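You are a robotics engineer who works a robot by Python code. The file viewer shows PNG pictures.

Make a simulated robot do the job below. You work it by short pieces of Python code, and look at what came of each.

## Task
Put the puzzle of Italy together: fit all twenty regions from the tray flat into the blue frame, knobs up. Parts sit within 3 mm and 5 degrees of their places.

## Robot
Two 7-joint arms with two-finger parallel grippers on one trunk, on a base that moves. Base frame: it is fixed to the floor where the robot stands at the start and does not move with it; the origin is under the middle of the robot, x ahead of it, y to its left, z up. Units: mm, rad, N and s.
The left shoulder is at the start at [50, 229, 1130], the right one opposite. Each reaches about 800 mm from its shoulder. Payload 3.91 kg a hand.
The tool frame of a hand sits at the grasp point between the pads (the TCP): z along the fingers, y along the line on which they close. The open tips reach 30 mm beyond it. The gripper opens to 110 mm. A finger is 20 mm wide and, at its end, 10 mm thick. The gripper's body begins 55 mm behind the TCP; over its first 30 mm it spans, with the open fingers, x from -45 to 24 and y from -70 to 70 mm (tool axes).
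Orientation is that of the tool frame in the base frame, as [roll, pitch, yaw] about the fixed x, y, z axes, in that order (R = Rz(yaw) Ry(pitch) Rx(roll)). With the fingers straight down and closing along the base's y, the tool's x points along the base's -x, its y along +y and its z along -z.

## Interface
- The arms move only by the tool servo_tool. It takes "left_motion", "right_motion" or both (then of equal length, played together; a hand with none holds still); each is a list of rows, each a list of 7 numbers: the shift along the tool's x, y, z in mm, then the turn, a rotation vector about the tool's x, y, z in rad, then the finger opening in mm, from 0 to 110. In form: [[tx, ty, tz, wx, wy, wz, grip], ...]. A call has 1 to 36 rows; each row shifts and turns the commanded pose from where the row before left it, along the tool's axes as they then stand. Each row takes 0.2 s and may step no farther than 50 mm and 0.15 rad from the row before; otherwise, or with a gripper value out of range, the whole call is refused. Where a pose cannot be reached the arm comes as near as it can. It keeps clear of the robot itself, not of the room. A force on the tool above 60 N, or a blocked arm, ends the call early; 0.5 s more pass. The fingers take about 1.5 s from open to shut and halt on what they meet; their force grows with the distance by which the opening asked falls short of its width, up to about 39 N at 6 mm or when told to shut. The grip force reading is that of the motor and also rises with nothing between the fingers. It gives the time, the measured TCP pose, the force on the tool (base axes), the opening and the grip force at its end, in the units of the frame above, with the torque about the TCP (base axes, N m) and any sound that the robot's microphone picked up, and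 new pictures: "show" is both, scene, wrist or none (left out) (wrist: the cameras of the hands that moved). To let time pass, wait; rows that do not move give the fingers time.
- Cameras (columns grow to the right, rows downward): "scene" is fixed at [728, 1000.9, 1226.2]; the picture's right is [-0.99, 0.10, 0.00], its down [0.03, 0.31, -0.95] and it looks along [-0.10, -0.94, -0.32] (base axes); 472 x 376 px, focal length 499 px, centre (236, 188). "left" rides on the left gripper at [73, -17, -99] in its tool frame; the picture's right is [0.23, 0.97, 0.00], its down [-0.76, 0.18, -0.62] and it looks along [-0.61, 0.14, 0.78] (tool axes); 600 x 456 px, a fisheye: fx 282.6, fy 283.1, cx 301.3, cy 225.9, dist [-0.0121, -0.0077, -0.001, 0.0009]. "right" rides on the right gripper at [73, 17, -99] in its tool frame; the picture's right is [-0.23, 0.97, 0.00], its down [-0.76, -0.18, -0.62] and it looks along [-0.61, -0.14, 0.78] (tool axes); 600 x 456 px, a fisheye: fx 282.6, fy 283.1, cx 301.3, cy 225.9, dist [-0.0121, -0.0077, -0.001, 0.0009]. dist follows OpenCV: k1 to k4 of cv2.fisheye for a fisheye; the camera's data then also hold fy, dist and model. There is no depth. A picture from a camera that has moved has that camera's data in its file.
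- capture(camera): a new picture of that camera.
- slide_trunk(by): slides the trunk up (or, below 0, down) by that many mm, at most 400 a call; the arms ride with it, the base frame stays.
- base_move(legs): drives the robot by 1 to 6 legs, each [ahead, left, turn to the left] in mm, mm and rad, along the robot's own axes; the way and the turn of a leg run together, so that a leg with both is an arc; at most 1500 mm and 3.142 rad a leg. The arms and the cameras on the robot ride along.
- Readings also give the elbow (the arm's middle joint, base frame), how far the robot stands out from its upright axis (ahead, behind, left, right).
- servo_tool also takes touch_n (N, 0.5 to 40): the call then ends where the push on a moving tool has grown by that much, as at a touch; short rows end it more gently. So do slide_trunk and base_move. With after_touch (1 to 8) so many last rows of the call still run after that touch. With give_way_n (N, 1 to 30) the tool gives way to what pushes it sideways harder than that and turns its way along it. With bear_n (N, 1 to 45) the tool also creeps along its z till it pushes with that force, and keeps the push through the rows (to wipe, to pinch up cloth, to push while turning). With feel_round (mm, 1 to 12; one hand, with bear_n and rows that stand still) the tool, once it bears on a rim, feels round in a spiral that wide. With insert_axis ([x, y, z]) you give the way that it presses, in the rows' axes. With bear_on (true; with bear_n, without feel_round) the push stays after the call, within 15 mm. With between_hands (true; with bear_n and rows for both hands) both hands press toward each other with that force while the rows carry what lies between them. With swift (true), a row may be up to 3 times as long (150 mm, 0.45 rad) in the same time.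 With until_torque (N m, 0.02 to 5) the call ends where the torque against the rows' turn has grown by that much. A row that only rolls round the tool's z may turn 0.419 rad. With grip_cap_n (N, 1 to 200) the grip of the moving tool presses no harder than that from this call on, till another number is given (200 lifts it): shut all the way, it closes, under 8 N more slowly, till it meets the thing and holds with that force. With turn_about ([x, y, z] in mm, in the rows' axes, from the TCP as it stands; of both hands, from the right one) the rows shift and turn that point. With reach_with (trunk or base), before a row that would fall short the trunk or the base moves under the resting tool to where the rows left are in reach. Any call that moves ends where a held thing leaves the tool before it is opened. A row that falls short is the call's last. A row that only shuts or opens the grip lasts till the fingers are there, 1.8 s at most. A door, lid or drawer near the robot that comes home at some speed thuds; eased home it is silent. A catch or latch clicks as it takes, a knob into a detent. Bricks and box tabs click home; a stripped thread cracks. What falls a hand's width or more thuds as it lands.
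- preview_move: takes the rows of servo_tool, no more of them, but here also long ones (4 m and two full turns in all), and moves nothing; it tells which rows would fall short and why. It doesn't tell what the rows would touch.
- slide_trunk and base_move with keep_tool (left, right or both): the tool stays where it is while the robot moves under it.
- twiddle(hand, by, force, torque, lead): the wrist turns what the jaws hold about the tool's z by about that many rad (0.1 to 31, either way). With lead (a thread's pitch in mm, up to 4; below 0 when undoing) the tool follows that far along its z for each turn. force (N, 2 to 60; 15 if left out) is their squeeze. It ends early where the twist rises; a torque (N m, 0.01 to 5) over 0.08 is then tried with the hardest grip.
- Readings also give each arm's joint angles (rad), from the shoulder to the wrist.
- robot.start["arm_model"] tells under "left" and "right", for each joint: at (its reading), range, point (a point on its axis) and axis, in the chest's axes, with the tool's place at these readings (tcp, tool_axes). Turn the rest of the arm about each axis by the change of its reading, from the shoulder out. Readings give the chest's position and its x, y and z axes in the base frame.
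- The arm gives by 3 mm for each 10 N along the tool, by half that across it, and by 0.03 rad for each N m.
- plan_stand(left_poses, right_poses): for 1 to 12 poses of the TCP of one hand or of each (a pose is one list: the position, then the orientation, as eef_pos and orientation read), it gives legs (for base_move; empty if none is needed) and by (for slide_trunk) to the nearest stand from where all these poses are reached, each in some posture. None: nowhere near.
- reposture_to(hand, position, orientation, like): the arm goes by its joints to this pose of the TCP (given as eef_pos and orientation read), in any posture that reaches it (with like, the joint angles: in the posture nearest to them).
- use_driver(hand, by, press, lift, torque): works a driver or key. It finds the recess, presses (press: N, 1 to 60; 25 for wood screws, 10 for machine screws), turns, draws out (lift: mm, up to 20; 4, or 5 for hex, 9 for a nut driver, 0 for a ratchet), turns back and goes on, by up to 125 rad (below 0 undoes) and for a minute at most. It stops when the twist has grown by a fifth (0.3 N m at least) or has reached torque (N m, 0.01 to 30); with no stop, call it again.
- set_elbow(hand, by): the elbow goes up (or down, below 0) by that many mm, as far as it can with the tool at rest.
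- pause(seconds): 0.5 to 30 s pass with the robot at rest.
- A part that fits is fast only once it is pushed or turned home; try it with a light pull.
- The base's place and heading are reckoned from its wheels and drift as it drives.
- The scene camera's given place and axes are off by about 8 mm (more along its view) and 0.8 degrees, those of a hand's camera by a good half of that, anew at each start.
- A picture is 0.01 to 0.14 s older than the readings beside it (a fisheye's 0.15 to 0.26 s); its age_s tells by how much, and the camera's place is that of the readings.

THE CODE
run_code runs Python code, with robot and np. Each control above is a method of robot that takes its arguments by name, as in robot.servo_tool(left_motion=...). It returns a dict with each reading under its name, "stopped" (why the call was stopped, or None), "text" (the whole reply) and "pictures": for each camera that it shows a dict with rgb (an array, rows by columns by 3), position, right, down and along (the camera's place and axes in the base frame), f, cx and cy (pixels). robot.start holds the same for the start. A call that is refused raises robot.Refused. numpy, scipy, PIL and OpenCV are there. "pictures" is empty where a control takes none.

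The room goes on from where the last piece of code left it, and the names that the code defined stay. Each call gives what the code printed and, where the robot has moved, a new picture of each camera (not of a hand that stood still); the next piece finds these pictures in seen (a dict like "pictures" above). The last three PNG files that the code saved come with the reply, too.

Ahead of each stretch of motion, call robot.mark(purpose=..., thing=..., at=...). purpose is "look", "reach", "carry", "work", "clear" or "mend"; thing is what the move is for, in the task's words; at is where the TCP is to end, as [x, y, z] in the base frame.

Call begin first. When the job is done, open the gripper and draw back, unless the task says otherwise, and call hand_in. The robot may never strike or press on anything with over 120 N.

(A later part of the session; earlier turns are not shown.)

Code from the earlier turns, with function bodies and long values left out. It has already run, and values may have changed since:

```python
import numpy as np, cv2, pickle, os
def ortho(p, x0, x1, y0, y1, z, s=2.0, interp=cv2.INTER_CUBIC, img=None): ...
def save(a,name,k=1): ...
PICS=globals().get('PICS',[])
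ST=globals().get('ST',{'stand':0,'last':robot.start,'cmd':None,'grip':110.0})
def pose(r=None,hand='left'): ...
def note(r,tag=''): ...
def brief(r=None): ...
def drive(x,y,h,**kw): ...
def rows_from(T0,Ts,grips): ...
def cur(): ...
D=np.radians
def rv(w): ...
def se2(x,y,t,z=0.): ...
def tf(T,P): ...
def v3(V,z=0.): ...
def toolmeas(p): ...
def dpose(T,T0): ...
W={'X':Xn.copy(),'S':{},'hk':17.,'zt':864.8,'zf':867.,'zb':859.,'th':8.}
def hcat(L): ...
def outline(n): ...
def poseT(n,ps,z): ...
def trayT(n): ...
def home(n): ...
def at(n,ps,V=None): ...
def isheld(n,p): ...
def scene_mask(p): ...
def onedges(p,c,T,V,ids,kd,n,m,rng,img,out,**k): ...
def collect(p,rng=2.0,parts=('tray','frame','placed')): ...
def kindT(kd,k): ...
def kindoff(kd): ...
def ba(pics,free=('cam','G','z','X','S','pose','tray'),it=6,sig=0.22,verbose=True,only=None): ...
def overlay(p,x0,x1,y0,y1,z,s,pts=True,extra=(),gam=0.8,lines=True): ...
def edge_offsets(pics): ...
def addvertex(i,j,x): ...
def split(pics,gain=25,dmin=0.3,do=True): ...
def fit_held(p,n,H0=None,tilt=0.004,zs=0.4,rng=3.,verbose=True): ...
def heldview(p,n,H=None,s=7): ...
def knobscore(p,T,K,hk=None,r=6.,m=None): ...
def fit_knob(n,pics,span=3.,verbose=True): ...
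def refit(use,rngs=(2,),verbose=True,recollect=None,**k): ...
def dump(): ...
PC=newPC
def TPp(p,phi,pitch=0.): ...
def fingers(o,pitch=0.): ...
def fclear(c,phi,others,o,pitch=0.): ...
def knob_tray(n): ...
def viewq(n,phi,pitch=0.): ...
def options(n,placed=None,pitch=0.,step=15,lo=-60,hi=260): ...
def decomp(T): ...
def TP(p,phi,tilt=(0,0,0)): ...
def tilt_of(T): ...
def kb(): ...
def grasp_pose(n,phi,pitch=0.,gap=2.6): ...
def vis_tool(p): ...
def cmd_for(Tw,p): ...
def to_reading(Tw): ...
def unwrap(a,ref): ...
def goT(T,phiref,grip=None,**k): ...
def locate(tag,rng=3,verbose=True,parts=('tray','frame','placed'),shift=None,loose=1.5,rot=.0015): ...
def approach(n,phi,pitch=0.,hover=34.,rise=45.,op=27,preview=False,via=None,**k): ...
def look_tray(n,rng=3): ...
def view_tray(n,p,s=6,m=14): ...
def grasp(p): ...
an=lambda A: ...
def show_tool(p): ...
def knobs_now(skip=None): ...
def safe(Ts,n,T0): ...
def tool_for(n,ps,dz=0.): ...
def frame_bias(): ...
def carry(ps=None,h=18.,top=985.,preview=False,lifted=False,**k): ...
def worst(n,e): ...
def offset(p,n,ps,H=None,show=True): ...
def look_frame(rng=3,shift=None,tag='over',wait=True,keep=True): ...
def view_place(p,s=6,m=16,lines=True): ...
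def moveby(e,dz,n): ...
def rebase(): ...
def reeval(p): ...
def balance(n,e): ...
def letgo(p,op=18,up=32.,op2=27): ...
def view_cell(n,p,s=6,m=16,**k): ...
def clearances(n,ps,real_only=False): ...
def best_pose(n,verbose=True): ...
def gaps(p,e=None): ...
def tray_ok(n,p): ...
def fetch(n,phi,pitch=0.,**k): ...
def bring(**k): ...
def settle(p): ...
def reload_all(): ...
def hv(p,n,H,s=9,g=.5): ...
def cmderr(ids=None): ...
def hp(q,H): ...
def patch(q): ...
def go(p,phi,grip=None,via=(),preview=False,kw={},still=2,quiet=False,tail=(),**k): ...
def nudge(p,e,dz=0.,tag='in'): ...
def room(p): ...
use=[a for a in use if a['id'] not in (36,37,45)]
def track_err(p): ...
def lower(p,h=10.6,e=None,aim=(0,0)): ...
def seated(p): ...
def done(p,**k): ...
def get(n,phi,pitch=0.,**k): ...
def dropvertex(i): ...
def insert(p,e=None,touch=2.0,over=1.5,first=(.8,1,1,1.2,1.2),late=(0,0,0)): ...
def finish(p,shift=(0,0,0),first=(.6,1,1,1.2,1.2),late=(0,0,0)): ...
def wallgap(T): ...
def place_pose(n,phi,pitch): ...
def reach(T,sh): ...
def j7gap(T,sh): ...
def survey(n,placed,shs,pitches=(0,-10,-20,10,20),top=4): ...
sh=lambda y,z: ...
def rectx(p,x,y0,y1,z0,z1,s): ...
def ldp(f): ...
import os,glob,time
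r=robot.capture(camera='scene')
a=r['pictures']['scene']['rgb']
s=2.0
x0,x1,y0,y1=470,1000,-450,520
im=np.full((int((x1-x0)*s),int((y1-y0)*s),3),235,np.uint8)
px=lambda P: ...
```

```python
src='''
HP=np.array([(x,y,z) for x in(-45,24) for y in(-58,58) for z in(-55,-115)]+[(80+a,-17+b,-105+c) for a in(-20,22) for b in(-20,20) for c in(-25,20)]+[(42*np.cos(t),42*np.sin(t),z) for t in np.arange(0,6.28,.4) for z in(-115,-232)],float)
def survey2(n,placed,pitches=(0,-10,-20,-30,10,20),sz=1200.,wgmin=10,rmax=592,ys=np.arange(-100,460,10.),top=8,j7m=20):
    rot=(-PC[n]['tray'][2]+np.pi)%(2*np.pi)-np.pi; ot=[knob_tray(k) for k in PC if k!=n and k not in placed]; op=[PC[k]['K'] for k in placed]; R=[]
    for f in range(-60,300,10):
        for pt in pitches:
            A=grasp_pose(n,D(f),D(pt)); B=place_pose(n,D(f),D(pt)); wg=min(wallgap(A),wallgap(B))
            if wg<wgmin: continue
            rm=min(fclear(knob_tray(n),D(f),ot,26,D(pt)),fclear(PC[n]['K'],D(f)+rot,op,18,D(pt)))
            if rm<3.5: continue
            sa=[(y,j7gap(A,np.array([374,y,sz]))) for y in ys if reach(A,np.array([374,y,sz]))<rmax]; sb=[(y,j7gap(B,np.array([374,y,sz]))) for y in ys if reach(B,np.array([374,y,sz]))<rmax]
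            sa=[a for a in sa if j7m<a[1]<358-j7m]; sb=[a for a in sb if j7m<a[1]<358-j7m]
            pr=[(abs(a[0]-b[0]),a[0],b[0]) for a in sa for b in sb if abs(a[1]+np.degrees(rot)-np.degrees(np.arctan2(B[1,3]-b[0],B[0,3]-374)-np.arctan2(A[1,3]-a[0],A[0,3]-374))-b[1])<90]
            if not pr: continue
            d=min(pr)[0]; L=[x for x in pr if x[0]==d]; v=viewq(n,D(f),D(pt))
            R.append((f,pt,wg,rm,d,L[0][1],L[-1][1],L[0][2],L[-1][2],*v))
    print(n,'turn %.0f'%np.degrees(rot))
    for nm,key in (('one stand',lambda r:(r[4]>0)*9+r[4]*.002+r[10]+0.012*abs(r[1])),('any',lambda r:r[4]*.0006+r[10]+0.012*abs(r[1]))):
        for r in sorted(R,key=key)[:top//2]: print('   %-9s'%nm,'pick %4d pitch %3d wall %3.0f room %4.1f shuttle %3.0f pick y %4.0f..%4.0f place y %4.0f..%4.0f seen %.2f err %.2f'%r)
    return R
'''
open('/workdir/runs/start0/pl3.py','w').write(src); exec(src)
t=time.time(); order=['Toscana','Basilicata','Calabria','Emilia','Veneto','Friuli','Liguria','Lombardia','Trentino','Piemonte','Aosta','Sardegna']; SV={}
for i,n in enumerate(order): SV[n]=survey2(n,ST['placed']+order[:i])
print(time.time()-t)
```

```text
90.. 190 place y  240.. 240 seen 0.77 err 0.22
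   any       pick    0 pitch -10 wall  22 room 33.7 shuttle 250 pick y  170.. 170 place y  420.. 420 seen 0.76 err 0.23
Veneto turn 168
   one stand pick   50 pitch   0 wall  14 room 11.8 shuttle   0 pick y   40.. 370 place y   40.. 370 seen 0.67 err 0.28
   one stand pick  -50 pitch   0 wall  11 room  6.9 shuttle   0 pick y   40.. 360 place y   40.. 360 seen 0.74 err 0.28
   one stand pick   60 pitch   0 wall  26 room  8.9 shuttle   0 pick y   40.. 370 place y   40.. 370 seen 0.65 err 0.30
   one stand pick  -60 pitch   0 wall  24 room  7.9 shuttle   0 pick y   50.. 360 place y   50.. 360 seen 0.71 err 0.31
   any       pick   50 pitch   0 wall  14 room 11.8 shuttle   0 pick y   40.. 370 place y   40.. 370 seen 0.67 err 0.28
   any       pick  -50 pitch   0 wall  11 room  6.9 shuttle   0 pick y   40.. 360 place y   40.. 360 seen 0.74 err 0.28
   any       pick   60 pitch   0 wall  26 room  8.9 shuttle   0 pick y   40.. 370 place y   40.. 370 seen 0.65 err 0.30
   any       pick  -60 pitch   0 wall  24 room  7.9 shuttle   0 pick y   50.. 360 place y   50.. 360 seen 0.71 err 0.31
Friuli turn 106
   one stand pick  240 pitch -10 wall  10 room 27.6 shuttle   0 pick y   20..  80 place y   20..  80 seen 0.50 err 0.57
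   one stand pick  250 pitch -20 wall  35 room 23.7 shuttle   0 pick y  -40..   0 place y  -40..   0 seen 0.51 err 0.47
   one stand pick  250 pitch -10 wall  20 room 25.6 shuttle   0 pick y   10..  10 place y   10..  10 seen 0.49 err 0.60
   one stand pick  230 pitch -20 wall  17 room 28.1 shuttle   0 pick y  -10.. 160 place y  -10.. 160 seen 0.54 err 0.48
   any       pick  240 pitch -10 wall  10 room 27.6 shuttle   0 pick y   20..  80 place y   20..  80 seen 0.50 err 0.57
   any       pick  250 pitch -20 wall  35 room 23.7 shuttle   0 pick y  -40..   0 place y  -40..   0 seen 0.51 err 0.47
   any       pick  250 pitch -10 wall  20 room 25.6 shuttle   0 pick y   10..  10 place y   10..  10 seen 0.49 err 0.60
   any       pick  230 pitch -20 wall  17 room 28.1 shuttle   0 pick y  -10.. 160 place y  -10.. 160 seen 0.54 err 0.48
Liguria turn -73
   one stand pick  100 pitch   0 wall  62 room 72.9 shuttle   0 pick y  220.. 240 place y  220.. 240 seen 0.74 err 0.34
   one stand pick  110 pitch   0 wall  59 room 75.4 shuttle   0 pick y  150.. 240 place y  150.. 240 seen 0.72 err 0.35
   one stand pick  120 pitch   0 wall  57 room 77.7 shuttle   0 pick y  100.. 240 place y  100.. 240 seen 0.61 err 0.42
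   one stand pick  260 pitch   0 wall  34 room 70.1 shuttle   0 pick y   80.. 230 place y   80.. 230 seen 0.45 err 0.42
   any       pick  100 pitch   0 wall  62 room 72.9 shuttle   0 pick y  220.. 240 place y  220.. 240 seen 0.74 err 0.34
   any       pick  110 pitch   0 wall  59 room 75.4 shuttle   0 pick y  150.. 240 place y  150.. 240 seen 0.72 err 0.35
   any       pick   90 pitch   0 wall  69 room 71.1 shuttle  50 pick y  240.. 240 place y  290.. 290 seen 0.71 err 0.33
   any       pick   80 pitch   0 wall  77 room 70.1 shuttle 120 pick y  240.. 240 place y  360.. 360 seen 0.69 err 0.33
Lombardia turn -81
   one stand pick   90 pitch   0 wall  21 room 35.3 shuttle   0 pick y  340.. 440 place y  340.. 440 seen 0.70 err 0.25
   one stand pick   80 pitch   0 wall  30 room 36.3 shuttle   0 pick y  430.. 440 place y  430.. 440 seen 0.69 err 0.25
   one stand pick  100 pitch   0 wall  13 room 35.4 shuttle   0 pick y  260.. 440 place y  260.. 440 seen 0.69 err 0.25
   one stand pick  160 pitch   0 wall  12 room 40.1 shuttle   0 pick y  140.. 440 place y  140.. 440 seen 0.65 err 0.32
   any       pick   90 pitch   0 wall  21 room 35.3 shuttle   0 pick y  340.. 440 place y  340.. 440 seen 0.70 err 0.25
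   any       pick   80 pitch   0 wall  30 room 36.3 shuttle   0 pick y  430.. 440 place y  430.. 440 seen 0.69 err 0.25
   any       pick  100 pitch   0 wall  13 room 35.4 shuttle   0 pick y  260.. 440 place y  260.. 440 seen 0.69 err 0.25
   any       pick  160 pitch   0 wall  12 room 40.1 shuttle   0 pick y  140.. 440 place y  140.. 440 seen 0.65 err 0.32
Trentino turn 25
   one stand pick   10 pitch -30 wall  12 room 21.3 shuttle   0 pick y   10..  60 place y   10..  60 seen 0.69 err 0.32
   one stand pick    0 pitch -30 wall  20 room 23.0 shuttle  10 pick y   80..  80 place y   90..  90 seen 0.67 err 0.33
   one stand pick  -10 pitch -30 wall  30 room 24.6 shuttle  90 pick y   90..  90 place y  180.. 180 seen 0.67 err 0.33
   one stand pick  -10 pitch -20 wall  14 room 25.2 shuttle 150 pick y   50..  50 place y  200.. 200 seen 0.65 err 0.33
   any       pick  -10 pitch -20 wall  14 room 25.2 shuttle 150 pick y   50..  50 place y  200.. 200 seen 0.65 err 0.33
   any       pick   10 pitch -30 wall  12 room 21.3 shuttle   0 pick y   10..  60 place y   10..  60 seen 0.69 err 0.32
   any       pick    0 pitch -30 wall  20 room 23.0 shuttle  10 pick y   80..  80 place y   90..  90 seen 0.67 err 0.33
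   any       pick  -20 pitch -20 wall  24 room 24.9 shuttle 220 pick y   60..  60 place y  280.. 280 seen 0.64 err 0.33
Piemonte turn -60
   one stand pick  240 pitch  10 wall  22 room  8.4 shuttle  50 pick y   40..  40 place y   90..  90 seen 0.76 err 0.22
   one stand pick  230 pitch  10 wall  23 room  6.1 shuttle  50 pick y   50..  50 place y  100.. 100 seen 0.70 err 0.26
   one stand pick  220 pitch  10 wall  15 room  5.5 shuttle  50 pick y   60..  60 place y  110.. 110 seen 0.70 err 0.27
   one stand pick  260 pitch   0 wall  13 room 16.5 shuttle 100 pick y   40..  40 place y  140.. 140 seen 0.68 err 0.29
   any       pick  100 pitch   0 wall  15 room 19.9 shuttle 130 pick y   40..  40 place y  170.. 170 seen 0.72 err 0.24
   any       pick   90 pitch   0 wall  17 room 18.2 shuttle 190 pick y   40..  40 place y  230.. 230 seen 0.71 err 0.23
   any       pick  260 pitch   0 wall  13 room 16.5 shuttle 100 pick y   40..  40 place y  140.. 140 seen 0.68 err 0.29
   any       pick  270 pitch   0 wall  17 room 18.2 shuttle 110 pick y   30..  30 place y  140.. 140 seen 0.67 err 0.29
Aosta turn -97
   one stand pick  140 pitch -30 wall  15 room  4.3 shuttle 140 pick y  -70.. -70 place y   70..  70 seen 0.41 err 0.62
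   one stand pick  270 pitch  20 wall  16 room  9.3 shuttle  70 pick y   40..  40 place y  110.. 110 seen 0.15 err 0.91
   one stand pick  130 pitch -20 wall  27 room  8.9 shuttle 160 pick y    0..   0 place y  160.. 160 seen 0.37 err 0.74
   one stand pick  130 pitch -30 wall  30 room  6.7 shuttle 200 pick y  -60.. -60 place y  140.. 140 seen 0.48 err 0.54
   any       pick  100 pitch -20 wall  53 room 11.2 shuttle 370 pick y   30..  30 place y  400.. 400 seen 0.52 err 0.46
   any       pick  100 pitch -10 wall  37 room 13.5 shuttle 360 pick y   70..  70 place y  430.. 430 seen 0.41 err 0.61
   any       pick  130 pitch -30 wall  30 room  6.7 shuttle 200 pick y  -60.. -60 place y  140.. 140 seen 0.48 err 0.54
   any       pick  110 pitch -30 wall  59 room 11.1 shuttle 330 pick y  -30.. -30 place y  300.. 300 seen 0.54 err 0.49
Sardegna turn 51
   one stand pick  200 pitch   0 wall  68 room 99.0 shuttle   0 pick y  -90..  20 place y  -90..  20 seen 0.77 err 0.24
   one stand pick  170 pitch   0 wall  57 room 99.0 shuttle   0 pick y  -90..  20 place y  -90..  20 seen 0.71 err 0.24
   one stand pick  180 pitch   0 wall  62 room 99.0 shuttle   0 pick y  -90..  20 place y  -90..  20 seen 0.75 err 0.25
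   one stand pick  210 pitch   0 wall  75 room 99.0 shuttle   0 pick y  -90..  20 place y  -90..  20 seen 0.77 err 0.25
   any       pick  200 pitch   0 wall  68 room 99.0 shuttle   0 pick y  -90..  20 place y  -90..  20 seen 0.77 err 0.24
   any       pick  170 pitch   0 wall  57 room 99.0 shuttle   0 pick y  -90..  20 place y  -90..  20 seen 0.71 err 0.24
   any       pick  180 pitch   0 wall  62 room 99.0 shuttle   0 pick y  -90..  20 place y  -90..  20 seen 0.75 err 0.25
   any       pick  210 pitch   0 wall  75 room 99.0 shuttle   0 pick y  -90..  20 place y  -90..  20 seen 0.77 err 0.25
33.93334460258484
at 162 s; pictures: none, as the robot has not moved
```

```python
def showsv(n,top=8,key=lambda r:(r[4]>0)*9+r[4]*.002+r[10]+0.012*abs(r[1]),flt=lambda r:True):
    print(n)
    for r in sorted(filter(flt,SV[n]),key=key)[:top]: print('   pick %4d pitch %3d wall %3.0f room %4.1f shuttle %3.0f pick y %4.0f..%4.0f place y %4.0f..%4.0f seen %.2f err %.2f'%r)
for n in ['Toscana','Basilicata','Calabria','Emilia','Lombardia','Friuli']: showsv(n,9)
```

```text
Toscana
   pick  160 pitch   0 wall 115 room 27.5 shuttle   0 pick y  -60.. 140 place y  -60.. 140 seen 0.74 err 0.23
   pick  170 pitch   0 wall 115 room 25.8 shuttle   0 pick y  -60.. 140 place y  -60.. 140 seen 0.72 err 0.23
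   pick  180 pitch   0 wall 116 room 23.8 shuttle   0 pick y  -60.. 130 place y  -60.. 130 seen 0.73 err 0.24
   pick   10 pitch   0 wall 117 room 20.8 shuttle   0 pick y  -50.. 130 place y  -50.. 130 seen 0.75 err 0.24
   pick    0 pitch   0 wall 113 room 23.8 shuttle   0 pick y  -50.. 130 place y  -50.. 130 seen 0.73 err 0.25
   pick  150 pitch   0 wall 115 room 25.7 shuttle   0 pick y  -60.. 140 place y  -60.. 140 seen 0.73 err 0.25
   pick  190 pitch   0 wall 116 room 20.8 shuttle   0 pick y  -60.. 130 place y  -60.. 130 seen 0.71 err 0.25
   pick   20 pitch   0 wall 115 room 17.8 shuttle   0 pick y  -50.. 130 place y  -50.. 130 seen 0.75 err 0.26
   pick  260 pitch   0 wall 114 room 16.4 shuttle   0 pick y  -50.. 120 place y  -50.. 120 seen 0.70 err 0.26
Basilicata
   pick  110 pitch   0 wall 117 room 22.2 shuttle   0 pick y -100.. 190 place y -100.. 190 seen 0.61 err 0.39
   pick  120 pitch   0 wall 104 room 22.8 shuttle   0 pick y -100.. 190 place y -100.. 190 seen 0.60 err 0.40
   pick  130 pitch   0 wall  94 room 24.3 shuttle   0 pick y -100.. 190 place y -100.. 190 seen 0.56 err 0.40
   pick  100 pitch   0 wall 126 room 22.7 shuttle   0 pick y -100.. 190 place y -100.. 190 seen 0.57 err 0.42
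   pick  140 pitch   0 wall  87 room 24.0 shuttle   0 pick y -100.. 190 place y -100.. 190 seen 0.51 err 0.42
   pick   90 pitch   0 wall 129 room 24.3 shuttle   0 pick y -100.. 190 place y -100.. 190 seen 0.57 err 0.43
   pick  150 pitch   0 wall  83 room 23.4 shuttle   0 pick y -100.. 150 place y -100.. 150 seen 0.49 err 0.43
   pick   80 pitch   0 wall 123 room 26.8 shuttle   0 pick y -100.. 190 place y -100.. 190 seen 0.56 err 0.44
   pick   70 pitch   0 wall 117 room 29.9 shuttle   0 pick y -100.. 190 place y -100.. 190 seen 0.54 err 0.47
Calabria
   pick  250 pitch   0 wall 262 room 36.2 shuttle   0 pick y -100.. 210 place y -100.. 210 seen 0.60 err 0.26
   pick  130 pitch   0 wall 290 room 25.0 shuttle   0 pick y -100.. 210 place y -100.. 210 seen 0.61 err 0.28
   pick  240 pitch   0 wall 257 room 37.1 shuttle   0 pick y -100.. 210 place y -100.. 210 seen 0.56 err 0.28
   pick  120 pitch   0 wall 284 room 25.0 shuttle   0 pick y -100.. 210 place y -100.. 210 seen 0.56 err 0.30
   pick  230 pitch   0 wall 255 room 35.4 shuttle   0 pick y -100.. 210 place y -100.. 210 seen 0.51 err 0.31
   pick  140 pitch   0 wall 295 room 26.1 shuttle   0 pick y -100.. 210 place y -100.. 210 seen 0.56 err 0.31
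   pick  110 pitch   0 wall 281 room 26.1 shuttle   0 pick y -100.. 210 place y -100.. 210 seen 0.57 err 0.32
   pick  100 pitch   0 wall 279 room 28.1 shuttle   0 pick y -100.. 210 place y -100.. 210 seen 0.56 err 0.36
   pick  250 pitch -10 wall 238 room 33.7 shuttle   0 pick y -100.. 240 place y -100.. 240 seen 0.63 err 0.25
Emilia
   pick   30 pitch -20 wall  11 room 23.8 shuttle   0 pick y  160.. 170 place y  160.. 170 seen 0.73 err 0.22
   pick   30 pitch -30 wall  25 room 21.7 shuttle   0 pick y  150.. 190 place y  150.. 190 seen 0.78 err 0.22
   pick   40 pitch -30 wall  17 room 20.4 shuttle   0 pick y   70.. 160 place y   70.. 160 seen 0.71 err 0.24
   pick   50 pitch -30 wall  10 room 20.5 shuttle   0 pick y  -10.. 130 place y  -10.. 130 seen 0.66 err 0.25
   pick  220 pitch  20 wall  13 room 22.1 shuttle   0 pick y -100.. 150 place y -100.. 150 seen 0.63 err 0.44
   pick  230 pitch  20 wall  17 room 21.7 shuttle   0 pick y -100.. 130 place y -100.. 130 seen 0.61 err 0.46
   pick   20 pitch -20 wall  19 room 26.5 shuttle  50 pick y  190.. 190 place y  240.. 240 seen 0.77 err 0.22
   pick   20 pitch -30 wall  34 room 24.3 shuttle  20 pick y  210.. 210 place y  230.. 230 seen 0.80 err 0.22
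   pick   10 pitch -10 wall  13 room 31.9 shuttle 170 pick y  160.. 160 place y  330.. 330 seen 0.75 err 0.23
Lombardia
   pick   90 pitch   0 wall  21 room 35.3 shuttle   0 pick y  340.. 440 place y  340.. 440 seen 0.70 err 0.25
   pick   80 pitch   0 wall  30 room 36.3 shuttle   0 pick y  430.. 440 place y  430.. 440 seen 0.69 err 0.25
   pick  100 pitch   0 wall  13 room 35.4 shuttle   0 pick y  260.. 440 place y  260.. 440 seen 0.69 err 0.25
   pick  160 pitch   0 wall  12 room 40.1 shuttle   0 pick y  140.. 440 place y  140.. 440 seen 0.65 err 0.32
   pick   80 pitch -10 wall  44 room 36.1 shuttle   0 pick y  400.. 400 place y  400.. 400 seen 0.70 err 0.25
   pick   90 pitch -10 wall  35 room 34.6 shuttle   0 pick y  310.. 400 place y  310.. 400 seen 0.71 err 0.25
   pick  170 pitch   0 wall  20 room 40.6 shuttle   0 pick y  140.. 440 place y  140.. 440 seen 0.63 err 0.37
   pick  110 pitch -10 wall  20 room 34.6 shuttle   0 pick y  150.. 400 place y  150.. 400 seen 0.69 err 0.25
   pick  100 pitch -10 wall  27 room 34.0 shuttle   0 pick y  230.. 400 place y  230.. 400 seen 0.70 err 0.25
Friuli
   pick  240 pitch -10 wall  10 room 27.6 shuttle   0 pick y   20..  80 place y   20..  80 seen 0.50 err 0.57
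   pick  250 pitch -20 wall  35 room 23.7 shuttle   0 pick y  -40..   0 place y  -40..   0 seen 0.51 err 0.47
   pick  250 pitch -10 wall  20 room 25.6 shuttle   0 pick y   10..  10 place y   10..  10 seen 0.49 err 0.60
   pick  230 pitch -20 wall  17 room 28.1 shuttle   0 pick y  -10.. 160 place y  -10.. 160 seen 0.54 err 0.48
   pick  260 pitch -30 wall  47 room 22.1 shuttle   0 pick y -100.. -90 place y -100.. -90 seen 0.65 err 0.38
   pick  250 pitch -30 wall  51 room 22.0 shuttle   0 pick y  -80.. -10 place y  -80.. -10 seen 0.62 err 0.39
   pick  240 pitch -30 wall  41 room 23.3 shuttle   0 pick y  -60..  80 place y  -60..  80 seen 0.57 err 0.40
   pick  240 pitch -20 wall  25 room 25.4 shuttle   0 pick y  -30..  70 place y  -30..  70 seen 0.51 err 0.54
   pick  210 pitch -30 wall  15 room 30.7 shuttle   0 pick y   20.. 290 place y   20.. 290 seen 0.59 err 0.45
at 162 s; pictures: none, as the robot has not moved
```

```python
s=open('/workdir/runs/start0/tied.py').read()
src='''
def newstand(tag='stand',rng=6,parts=('tray','frame','placed'),shift=None):
    s=ST['stand']; W['S'][s]=np.array(W['S'].get(s-1,np.zeros(3)),float).copy()
    p=locate(tag,rng,loose=8.,rot=.02,parts=parts,shift=shift,verbose=False)
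    for rg in (3,2): p['sig']=[8.]*3+[.02]*3; collect(p,rg,parts); ba([p],free=('cam',),verbose=rg==2)
    p['sig']=[.9]*3+[.0012]*3; setS(p); return p
def setS(p):
    L=sorted([q for q in use if q is not p and 'pres' in q],key=lambda q:np.linalg.norm(q['Tc'][:3,3]-p['Tc'][:3,3]))[:6]; b=np.mean([q['pres'] for q in L],0)
    Tv=vis_tool(p); Tm=toolmeas(p); dR=Tv[:3,:3]@Tm[:3,:3].T; th=np.arctan2(dR[1,0],dR[0,0]); t=Tv[:2,3]-0.5*b[:2]-rv([0,0,th])[:2,:2]@Tm[:2,3]
    W['S'][p['stand']]=np.r_[t,th]; p['pres']=dpose(Tv,se2(*W['S'][p['stand']])@Tm); print('S',t.round(2),'%.2f deg'%np.degrees(th),'shift at tool',(Tv[:3,3]-Tm[:3,3]).round(2))
def trunk(by,**k):
    r=note(robot.slide_trunk(by=float(by),**k),'trunk'); ST['cmd']=None; brief(r); print('chest',r['chest position']); return r
'''
open('/workdir/runs/start0/sd.py','w').write(src); exec(src)
Tg=grasp_pose('Toscana',D(160)); robot.mark(purpose='reach',thing='Toscana',at=[float(v) for v in Tg[:3,3]])
r=drive(152,-30,-1.054); brief(r); print(r['robot x, y, heading'],r['chest position'],r['stopped'])
p=newstand('stand B'); save(overlay(p,600,900,100,420,W['zf'],3.5),'a.png')
```

```text
t 163.6 p [778.8 222.5 932.5] phi 93.14 zax [ 4. -4.] F [0.9, -0.5, -0.1] M [-0.03, -0.02, -0.01] open 27.1 0.2 q [0.557, 1.991, -1.707, 1.539, -0.836, 0.588, -1.354] elb [597.7, 240.0, 1360.9] stop None
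[149.7, -29.6, -1.054] [152.3, -28.0, 1272.7] None
 72 stand B          n= 362 mad 0.11 out  0% tool-read [ 0.48 -1.2  -0.19] [-0.14 -0.05 -0.11]
S [0.15 0.5 ] -0.11 deg shift at tool [ 0.48 -1.2  -0.19]
at 164 s; pictures: scene, right, left, a.png
```

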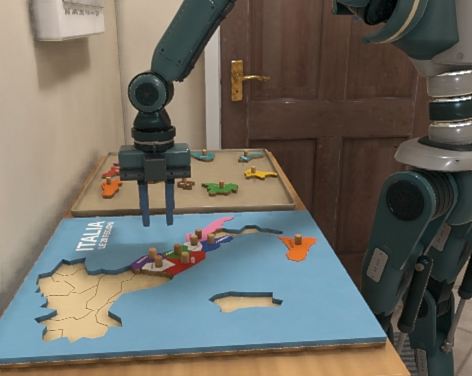

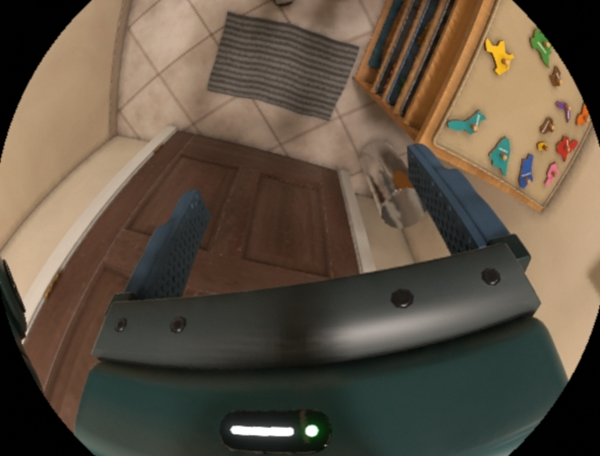

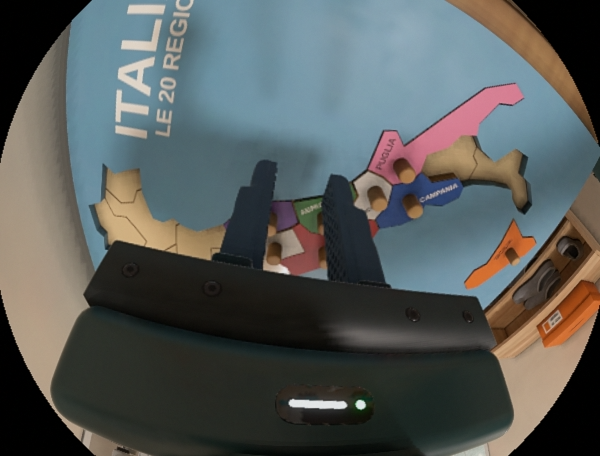

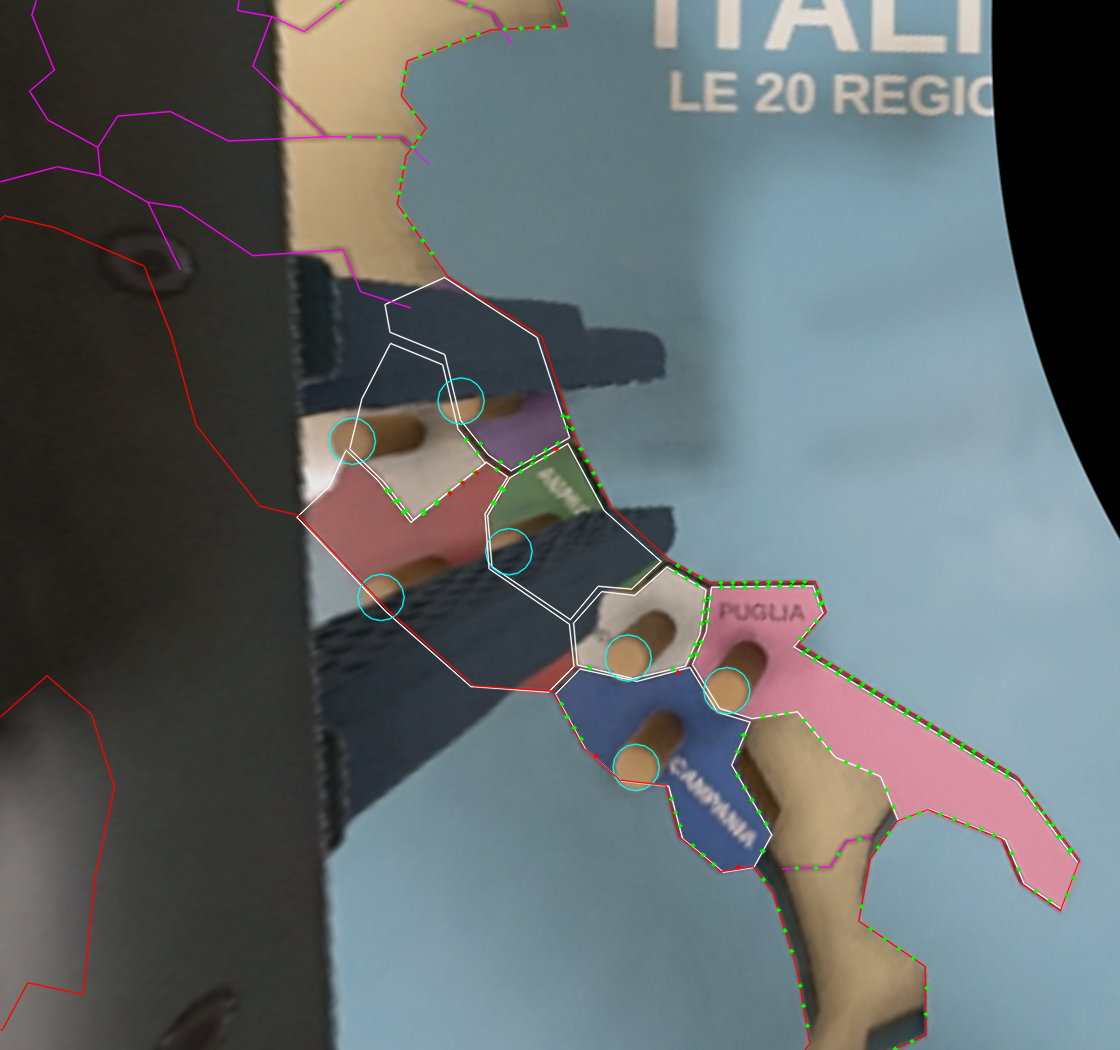

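```python
use.append(p)
pr=dict(seen['right']); a=np.clip(255*(ortho(pr,500,980,-450,60,W['zt'],2.2)/255.)**.8,0,255).astype(np.uint8).copy()
for n in PC:
    if n not in ST['placed']:
        Q=tf(trayT(n),v3(outline(n))); cv2.polylines(a,[np.round(np.c_[(60-Q[:,1])*2.2,(980-Q[:,0])*2.2]).astype(np.int32)],True,(255,255,255),1,cv2.LINE_AA)
save(a,'a.png')
Tg=to_reading(grasp_pose('Toscana',D(160))); Th=Tg.copy(); Th[2,3]+=30+70; p0=cur()[:3,3]
print(goT(Th,D(160),27,via=[[p0[0],p0[1],1000]],preview=True,still=1,turn=(0.08,.95)))
print(robot.preview_move(left_motion=rows_from(cur(),[Th,Tg],[27,27]))['text'])
```

```text
('every row is in reach', 18)
every row is in reach
at 164 s; pictures: scene, a.png
```

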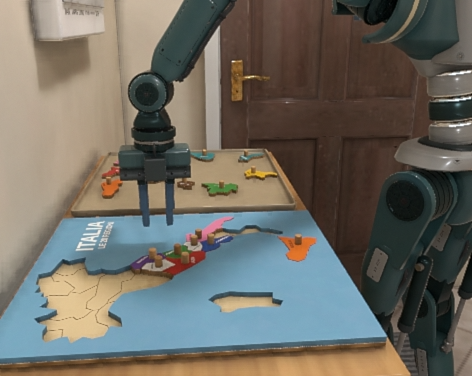

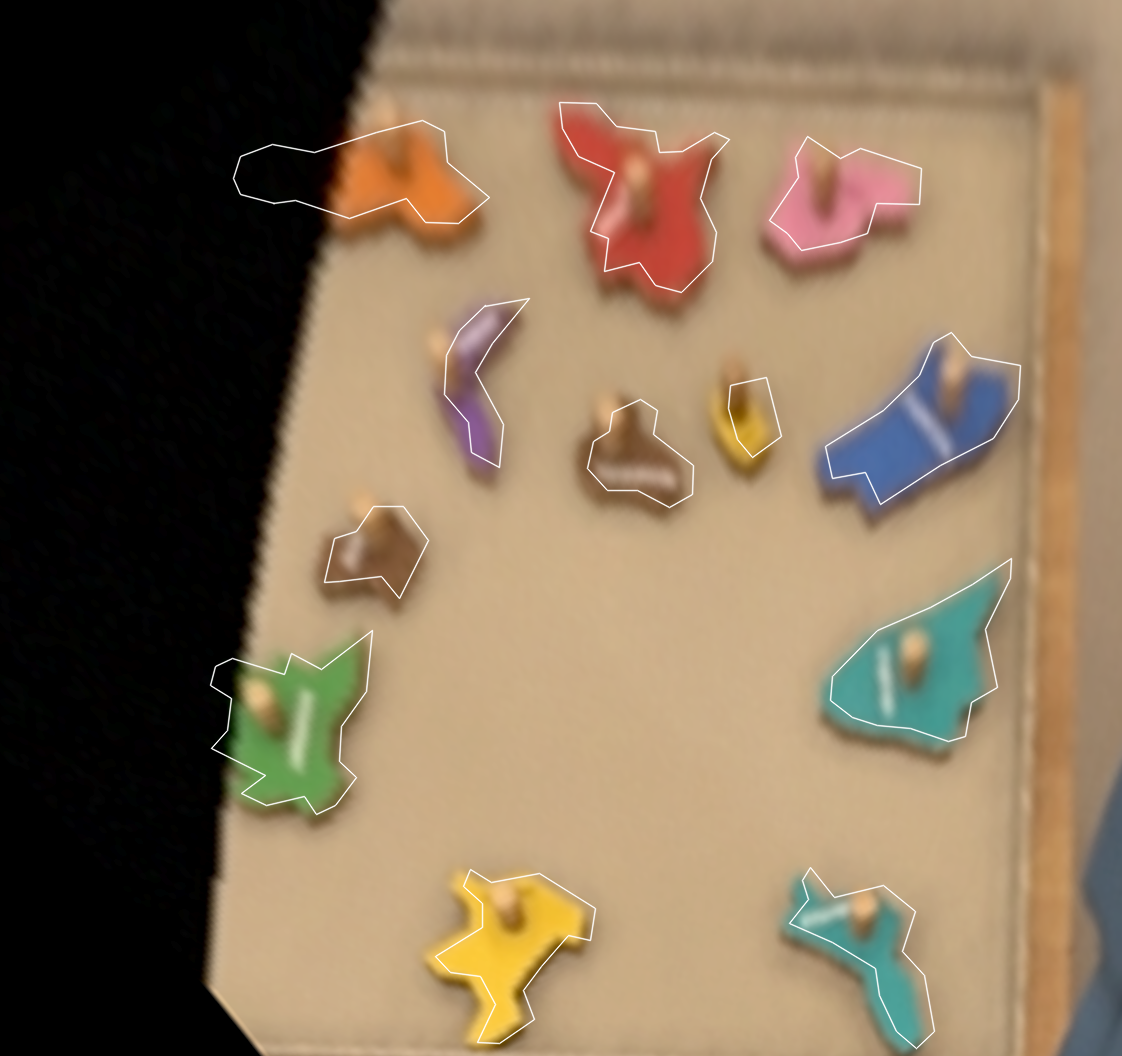

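```python
n='Toscana'; phi=D(160); Tg=to_reading(grasp_pose(n,phi)); Th=Tg.copy(); Th[2,3]+=32+55; p0=cur()[:3,3]
r=goT(Th,phi,27,via=[[p0[0],p0[1],1000]],still=0,turn=(0.08,.95)); print(r['chest position'])
c0=ST['cmd'].copy(); z0=pose()[2,3]; r=trunk(-55); ST['job']=dict(n=n,phi=phi,pitch=0.)
k0=knob_tray(n); p=look_tray(n,rng=4); print(tray_ok(n,p)); save(view_tray(n,p,s=5),'a.png')
```

```text
t 168.5 p [ 672.  -357.9  984.8] phi 160.12 zax [ 2. -6.] F [-0.5, -0.3, 0.1] M [0.03, -0.01, -0.01] open 27.1 0.0 q [1.073, 0.7, -1.061, 1.312, -1.979, 1.628, 1.208] elb [649.6, -57.5, 1164.2] stop None
  err [ 0.22 -0.23  1.32] [-0.33 -0.13  0.01] rows 16
[151.9, -27.3, 1274.1]
t 169.8 p [ 672.1 -358.8  930.2] phi 160.12 zax [ 2. -6.] F [0.6, -0.9, -0.5] M [-0.02, -0.01, -0.01] open 27.1 0.0 q [1.091, 0.707, -1.089, 1.314, -1.96, 1.616, 1.213] elb [647.9, -57.0, 1111.5] stop None
chest [151.7, -27.4, 1217.8]
 73 Tos over         n= 116 mad 0.20 out  4% tool-read [-1.08  1.24 -0.25] [0.06 0.06 0.03]
Toscana knob moved [-0.66  0.34] pics [73]
tray pose moved [-0.23 -0.03] 0.05 knob [0.02 0.67] pts 48
to go [  0.31   0.47 -33.02] [ 0.32  0.12 -0.03]
tray fit 48 good 0.98
True
at 170 s; pictures: scene, right, left, a.png
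```

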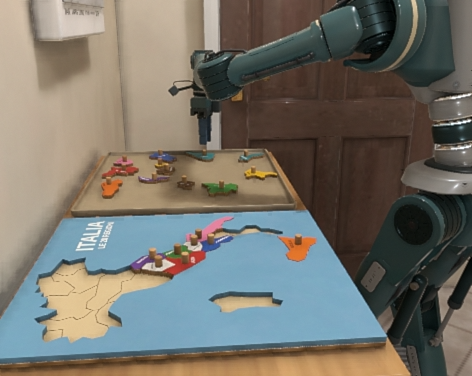

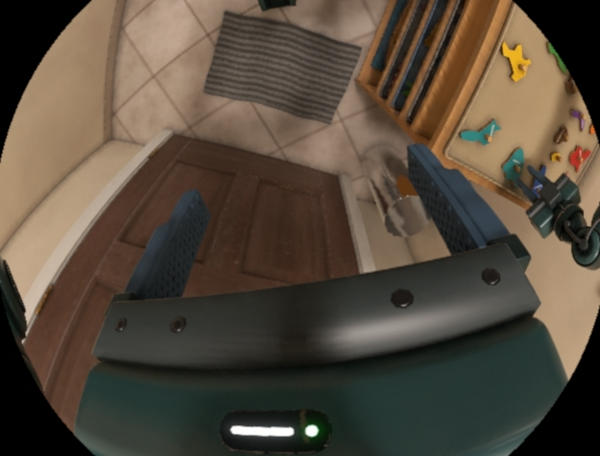

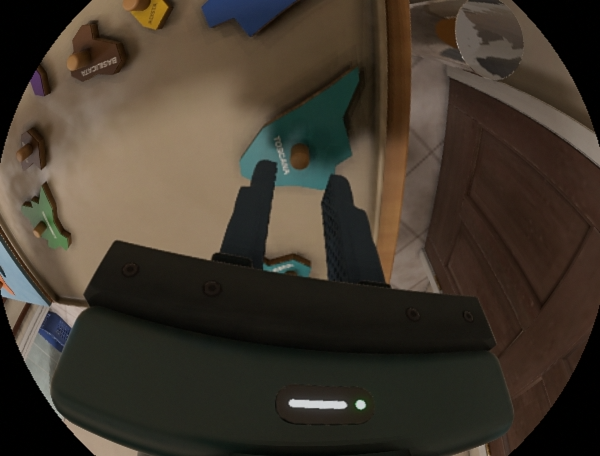

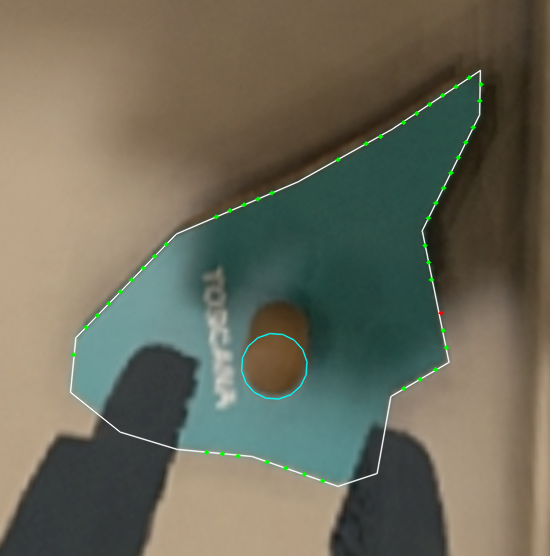

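```python
a=view_tray(n,p,s=5); q=grasp(p)
if q is not None:
    save(hcat([a,heldview(q,n,s=5)]),'a.png'); refit(use,(2,),recollect=use[-3:],verbose=3,it=4); split(use); rebase(); print(W['S'])
    print(carry(best_pose(n),preview=True))
```

```text
t 172.4 p [ 673.2 -359.5  896.6] phi 160.06 zax [3. 4.] F [-0.5, 0.3, 0.3] M [-0.01, -0.01, 0.02] open 27.1 0.0 q [1.049, 0.684, -1.11, 1.26, -1.984, 1.555, 1.192] elb [646.1, -59.9, 1101.9] stop None
  err [ 0.09 -0.77  0.22] [ 0.21 -0.19 -0.03] rows 9
t 173.6 p [ 673.2 -359.5  896.6] phi 160.06 zax [3. 4.] F [0.9, -0.1, 0.9] M [0.0, -0.02, -0.01] open 10.5 38.5 q [1.049, 0.682, -1.11, 1.26, -1.986, 1.555, 1.192] elb [646.1, -59.9, 1101.9] stop None
 74 Tos grip         n=  57 mad 0.18 out  8% tool-read [-1.04  1.03  0.07] [-0.14 -0.04  0.06]
held n=79 mad 0.14 d [ 0.49 -0.16  0.44] [-0.06  0.1   0.06] sd [0.05 0.06 0.13] [0.16 0.14 0.07]
knob in tool [-0.36  0.22  0.1 ]
 72 stand B          n= 362 mad 0.10 out  0% tool-read [ 0.66 -0.94 -0.19] [-0.11 -0.04 -0.02]
 73 Tos over         n= 113 mad 0.16 out  0% tool-read [-0.39  0.55 -0.22] [0.05 0.05 0.02]
 74 Tos grip         n=  57 mad 0.15 out  1% tool-read [-0.27  0.39 -0.39] [-0.04  0.    0.05]
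X [ 1.97  0.59 -3.48] [ 0.   -0.34 -0.07] {'zt': 864.1, 'zf': 865.92, 'zb': 858.14, 'th': 8.78, 'dp': 0.59, 'dw': 0.24}
held n=80 mad 0.14 d [ 0.4  -0.27  0.07] [-0.01  0.06  0.15] sd [0.05 0.05 0.09] [0.11 0.1  0.06]
{1: array([0., 0., 0.]), 2: array([-0.58,  0.99, -0.  ])}
aim [ 0.15 -0.2 ] 0.08 deg {'wall': np.float64(1.01), 'Umbria': np.float64(1.49), 'Marche': np.float64(1.1), 'Lazio': np.float64(0.85), 'Liguria*': np.float64(1.32), 'Emilia*': np.float64(0.95)}
every row is in reach 24 clear of knobs (np.float64(10.8), 19, np.float64(10.8), np.float64(8.2)) top z 974
None
at 174 s; pictures: scene, left, a.png
```

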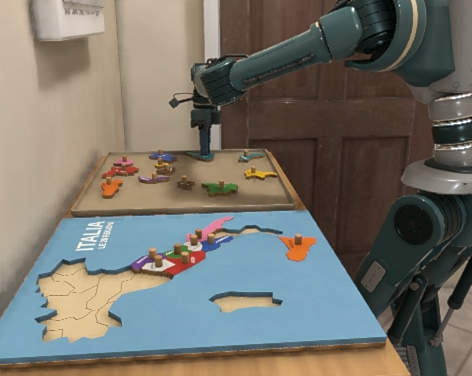

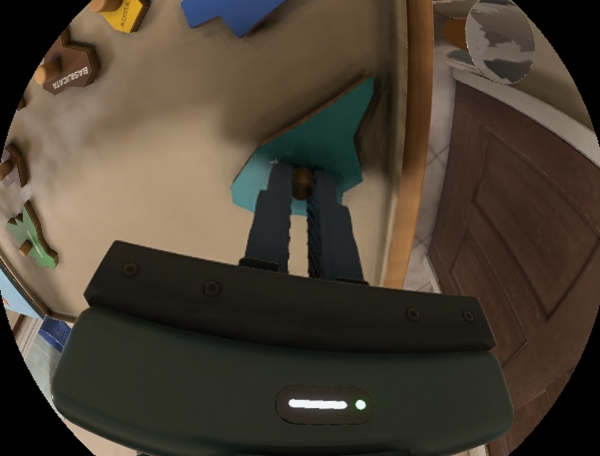

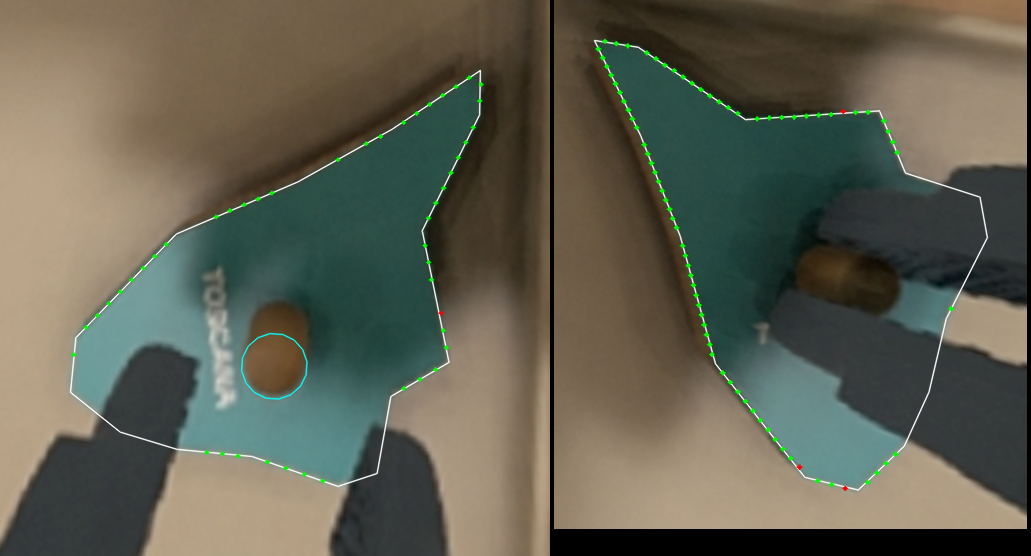

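```python
p=bring()
if p is not None and np.hypot(*p['e'][:2])<4: p=lower(p,aim=(0.4,0.1)); room(p)
```

```text
every row is in reach 24 clear of knobs (np.float64(10.8), 19, np.float64(10.8), np.float64(8.2)) top z 974
t 178.7 p [792.6 339.2 921.3] phi -117.60 zax [-5. 12.] F [0.0, 0.3, 0.3] M [-0.03, 0.01, 0.0] open 10.5 40.1 q [1.105, 2.122, -1.981, 1.218, -0.976, 0.953, 0.991] elb [546.8, 291.6, 1276.7] stop None
  err [-2.03 -0.98  2.82] [0.47 0.17 0.02] rows 24
 75 Tos over         n= 295 mad 0.15 out  5% tool-read [ 0.29 -1.28 -0.33] [0.01 0.06 0.  ]
held n=74 mad 0.16 d [0.09 0.02 0.06] [0.02 0.07 0.05] sd [0.05 0.05 0.09] [0.11 0.11 0.06]
to add: dx 2.24 dy 0.84 dth -0.08 deg, height 21.09, worst edge 2.31
 75 Tos over         n= 295 mad 0.11 out  3% tool-read [ 0.2  -0.93 -0.34] [-0.02  0.06 -0.  ]
X [ 1.94  0.59 -3.48] [ 0.   -0.33 -0.07] {'zt': 864.11, 'zf': 865.93, 'zb': 858.14, 'th': 8.79, 'dp': 0.59, 'dw': 0.24}
held n=80 mad 0.15 d [ 0.38 -0.26  0.05] [-0.01  0.05  0.15] sd [0.05 0.05 0.09] [0.11 0.1  0.06]
aim [ 0.12 -0.21] -0.02 deg {'wall': np.float64(0.99), 'Umbria': np.float64(1.5), 'Marche': np.float64(1.07), 'Lazio': np.float64(0.86), 'Liguria*': np.float64(0.44), 'Emilia*': np.float64(0.92)}
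held n=74 mad 0.15 d [0.09 0.02 0.04] [0.02 0.07 0.05] sd [0.05 0.05 0.09] [0.11 0.11 0.06]
to add: dx 2.21 dy 0.77 dth -0.17 deg, height 21.11, worst edge 2.30
play now [-1.12 -0.54] 0.04
 76 Tos low          n= 287 mad 0.12 out  1% tool-read [ 0.28 -2.38 -0.09] [-0.05  0.03  0.03]
held n=74 mad 0.14 d [0.02 0.   0.03] [0.01 0.05 0.05] sd [0.05 0.05 0.09] [0.11 0.1  0.06]
to add: dx 0.05 dy 0.22 dth -0.18 deg, height 10.77, worst edge 0.30
asked [2.04 0.6 ] -0.14 got [2.15 0.55] 0.01
gaps {'wall': 1.0, 'Umbria': 1.21, 'Marche': 0.88, 'Lazio': 0.56}
room {'wall': 1.0, 'Umbria': 1.21, 'Marche': 0.88, 'Lazio': 0.56, 'Liguria*': 0.36, 'Emilia*': 0.79}
at 181 s; pictures: scene, left, b.png
```

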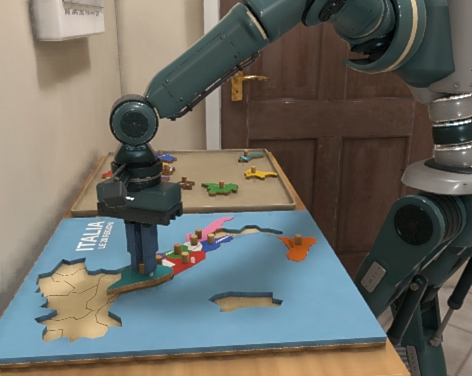

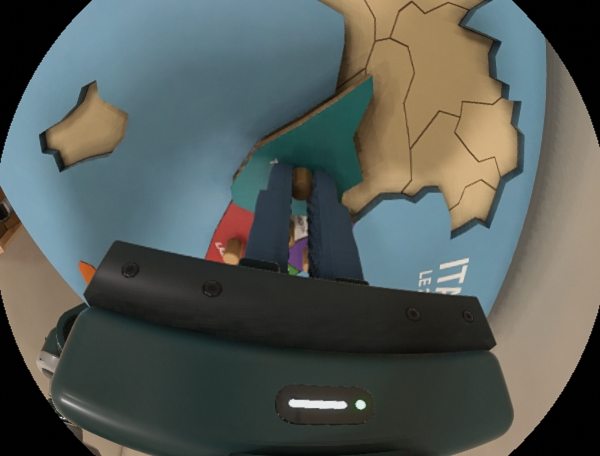

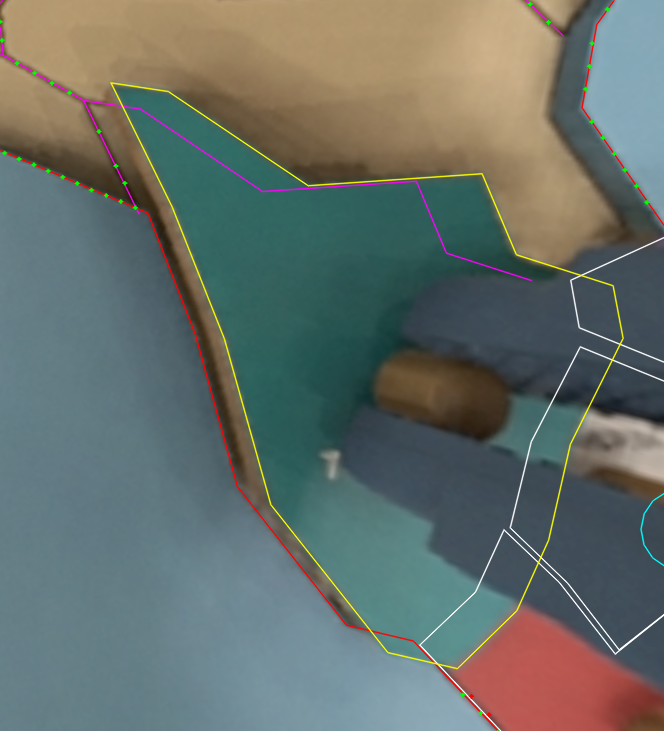

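```python
p=finish(p,shift=(0.1,0.2,0))
if seated(p): q=done(p)
```

```text
t 183.6 p [795.4 340.8 898.5] phi -117.60 zax [-4. 11.] F [-0.4, -0.2, 2.4] M [-0.02, -0.02, -0.05] open 10.5 39.6 q [1.155, 2.077, -2.066, 1.171, -0.948, 0.916, 0.965] elb [553.9, 293.2, 1263.2] stop None
 77 Tos in           n= 283 mad 0.09 out  1% tool-read [-0.44 -1.66  0.72] [-0.   -0.03  0.01]
to add: dx 0.18 dy -0.77 dth -0.15 deg, height 0.25 (0.1..0.4), worst edge 0.94
held n=60 mad 0.34 d [ 0.94  0.63 -0.7 ] [-1.6  -0.92  0.3 ] sd [0.07 0.1  0.31] [0.43 0.49 0.14]
gaps {'wall': 0.18, 'Umbria': 2.15, 'Marche': 1.87, 'Lazio': 1.42}
room {'wall': 0.18, 'Umbria': 2.15, 'Marche': 1.87, 'Lazio': 1.42, 'Liguria*': -0.08, 'Emilia*': 1.13}
SEATED
 78 Tos left         n= 373 mad 0.12 out  3% tool-read [ 0.03 -1.75  0.55] [0.07 0.02 0.  ]
Toscana lies off by [-0.06  0.38] 0.19 deg worst edge 0.58 pts 52 None
Traceback (most recent call last):
  File "code104", line 2, in <module>
    if seated(p): q=done(p)
                    ~~~~^^^
ValueError: array must not contain infs or NaNs
at 186 s; pictures: scene, left, a.png
```

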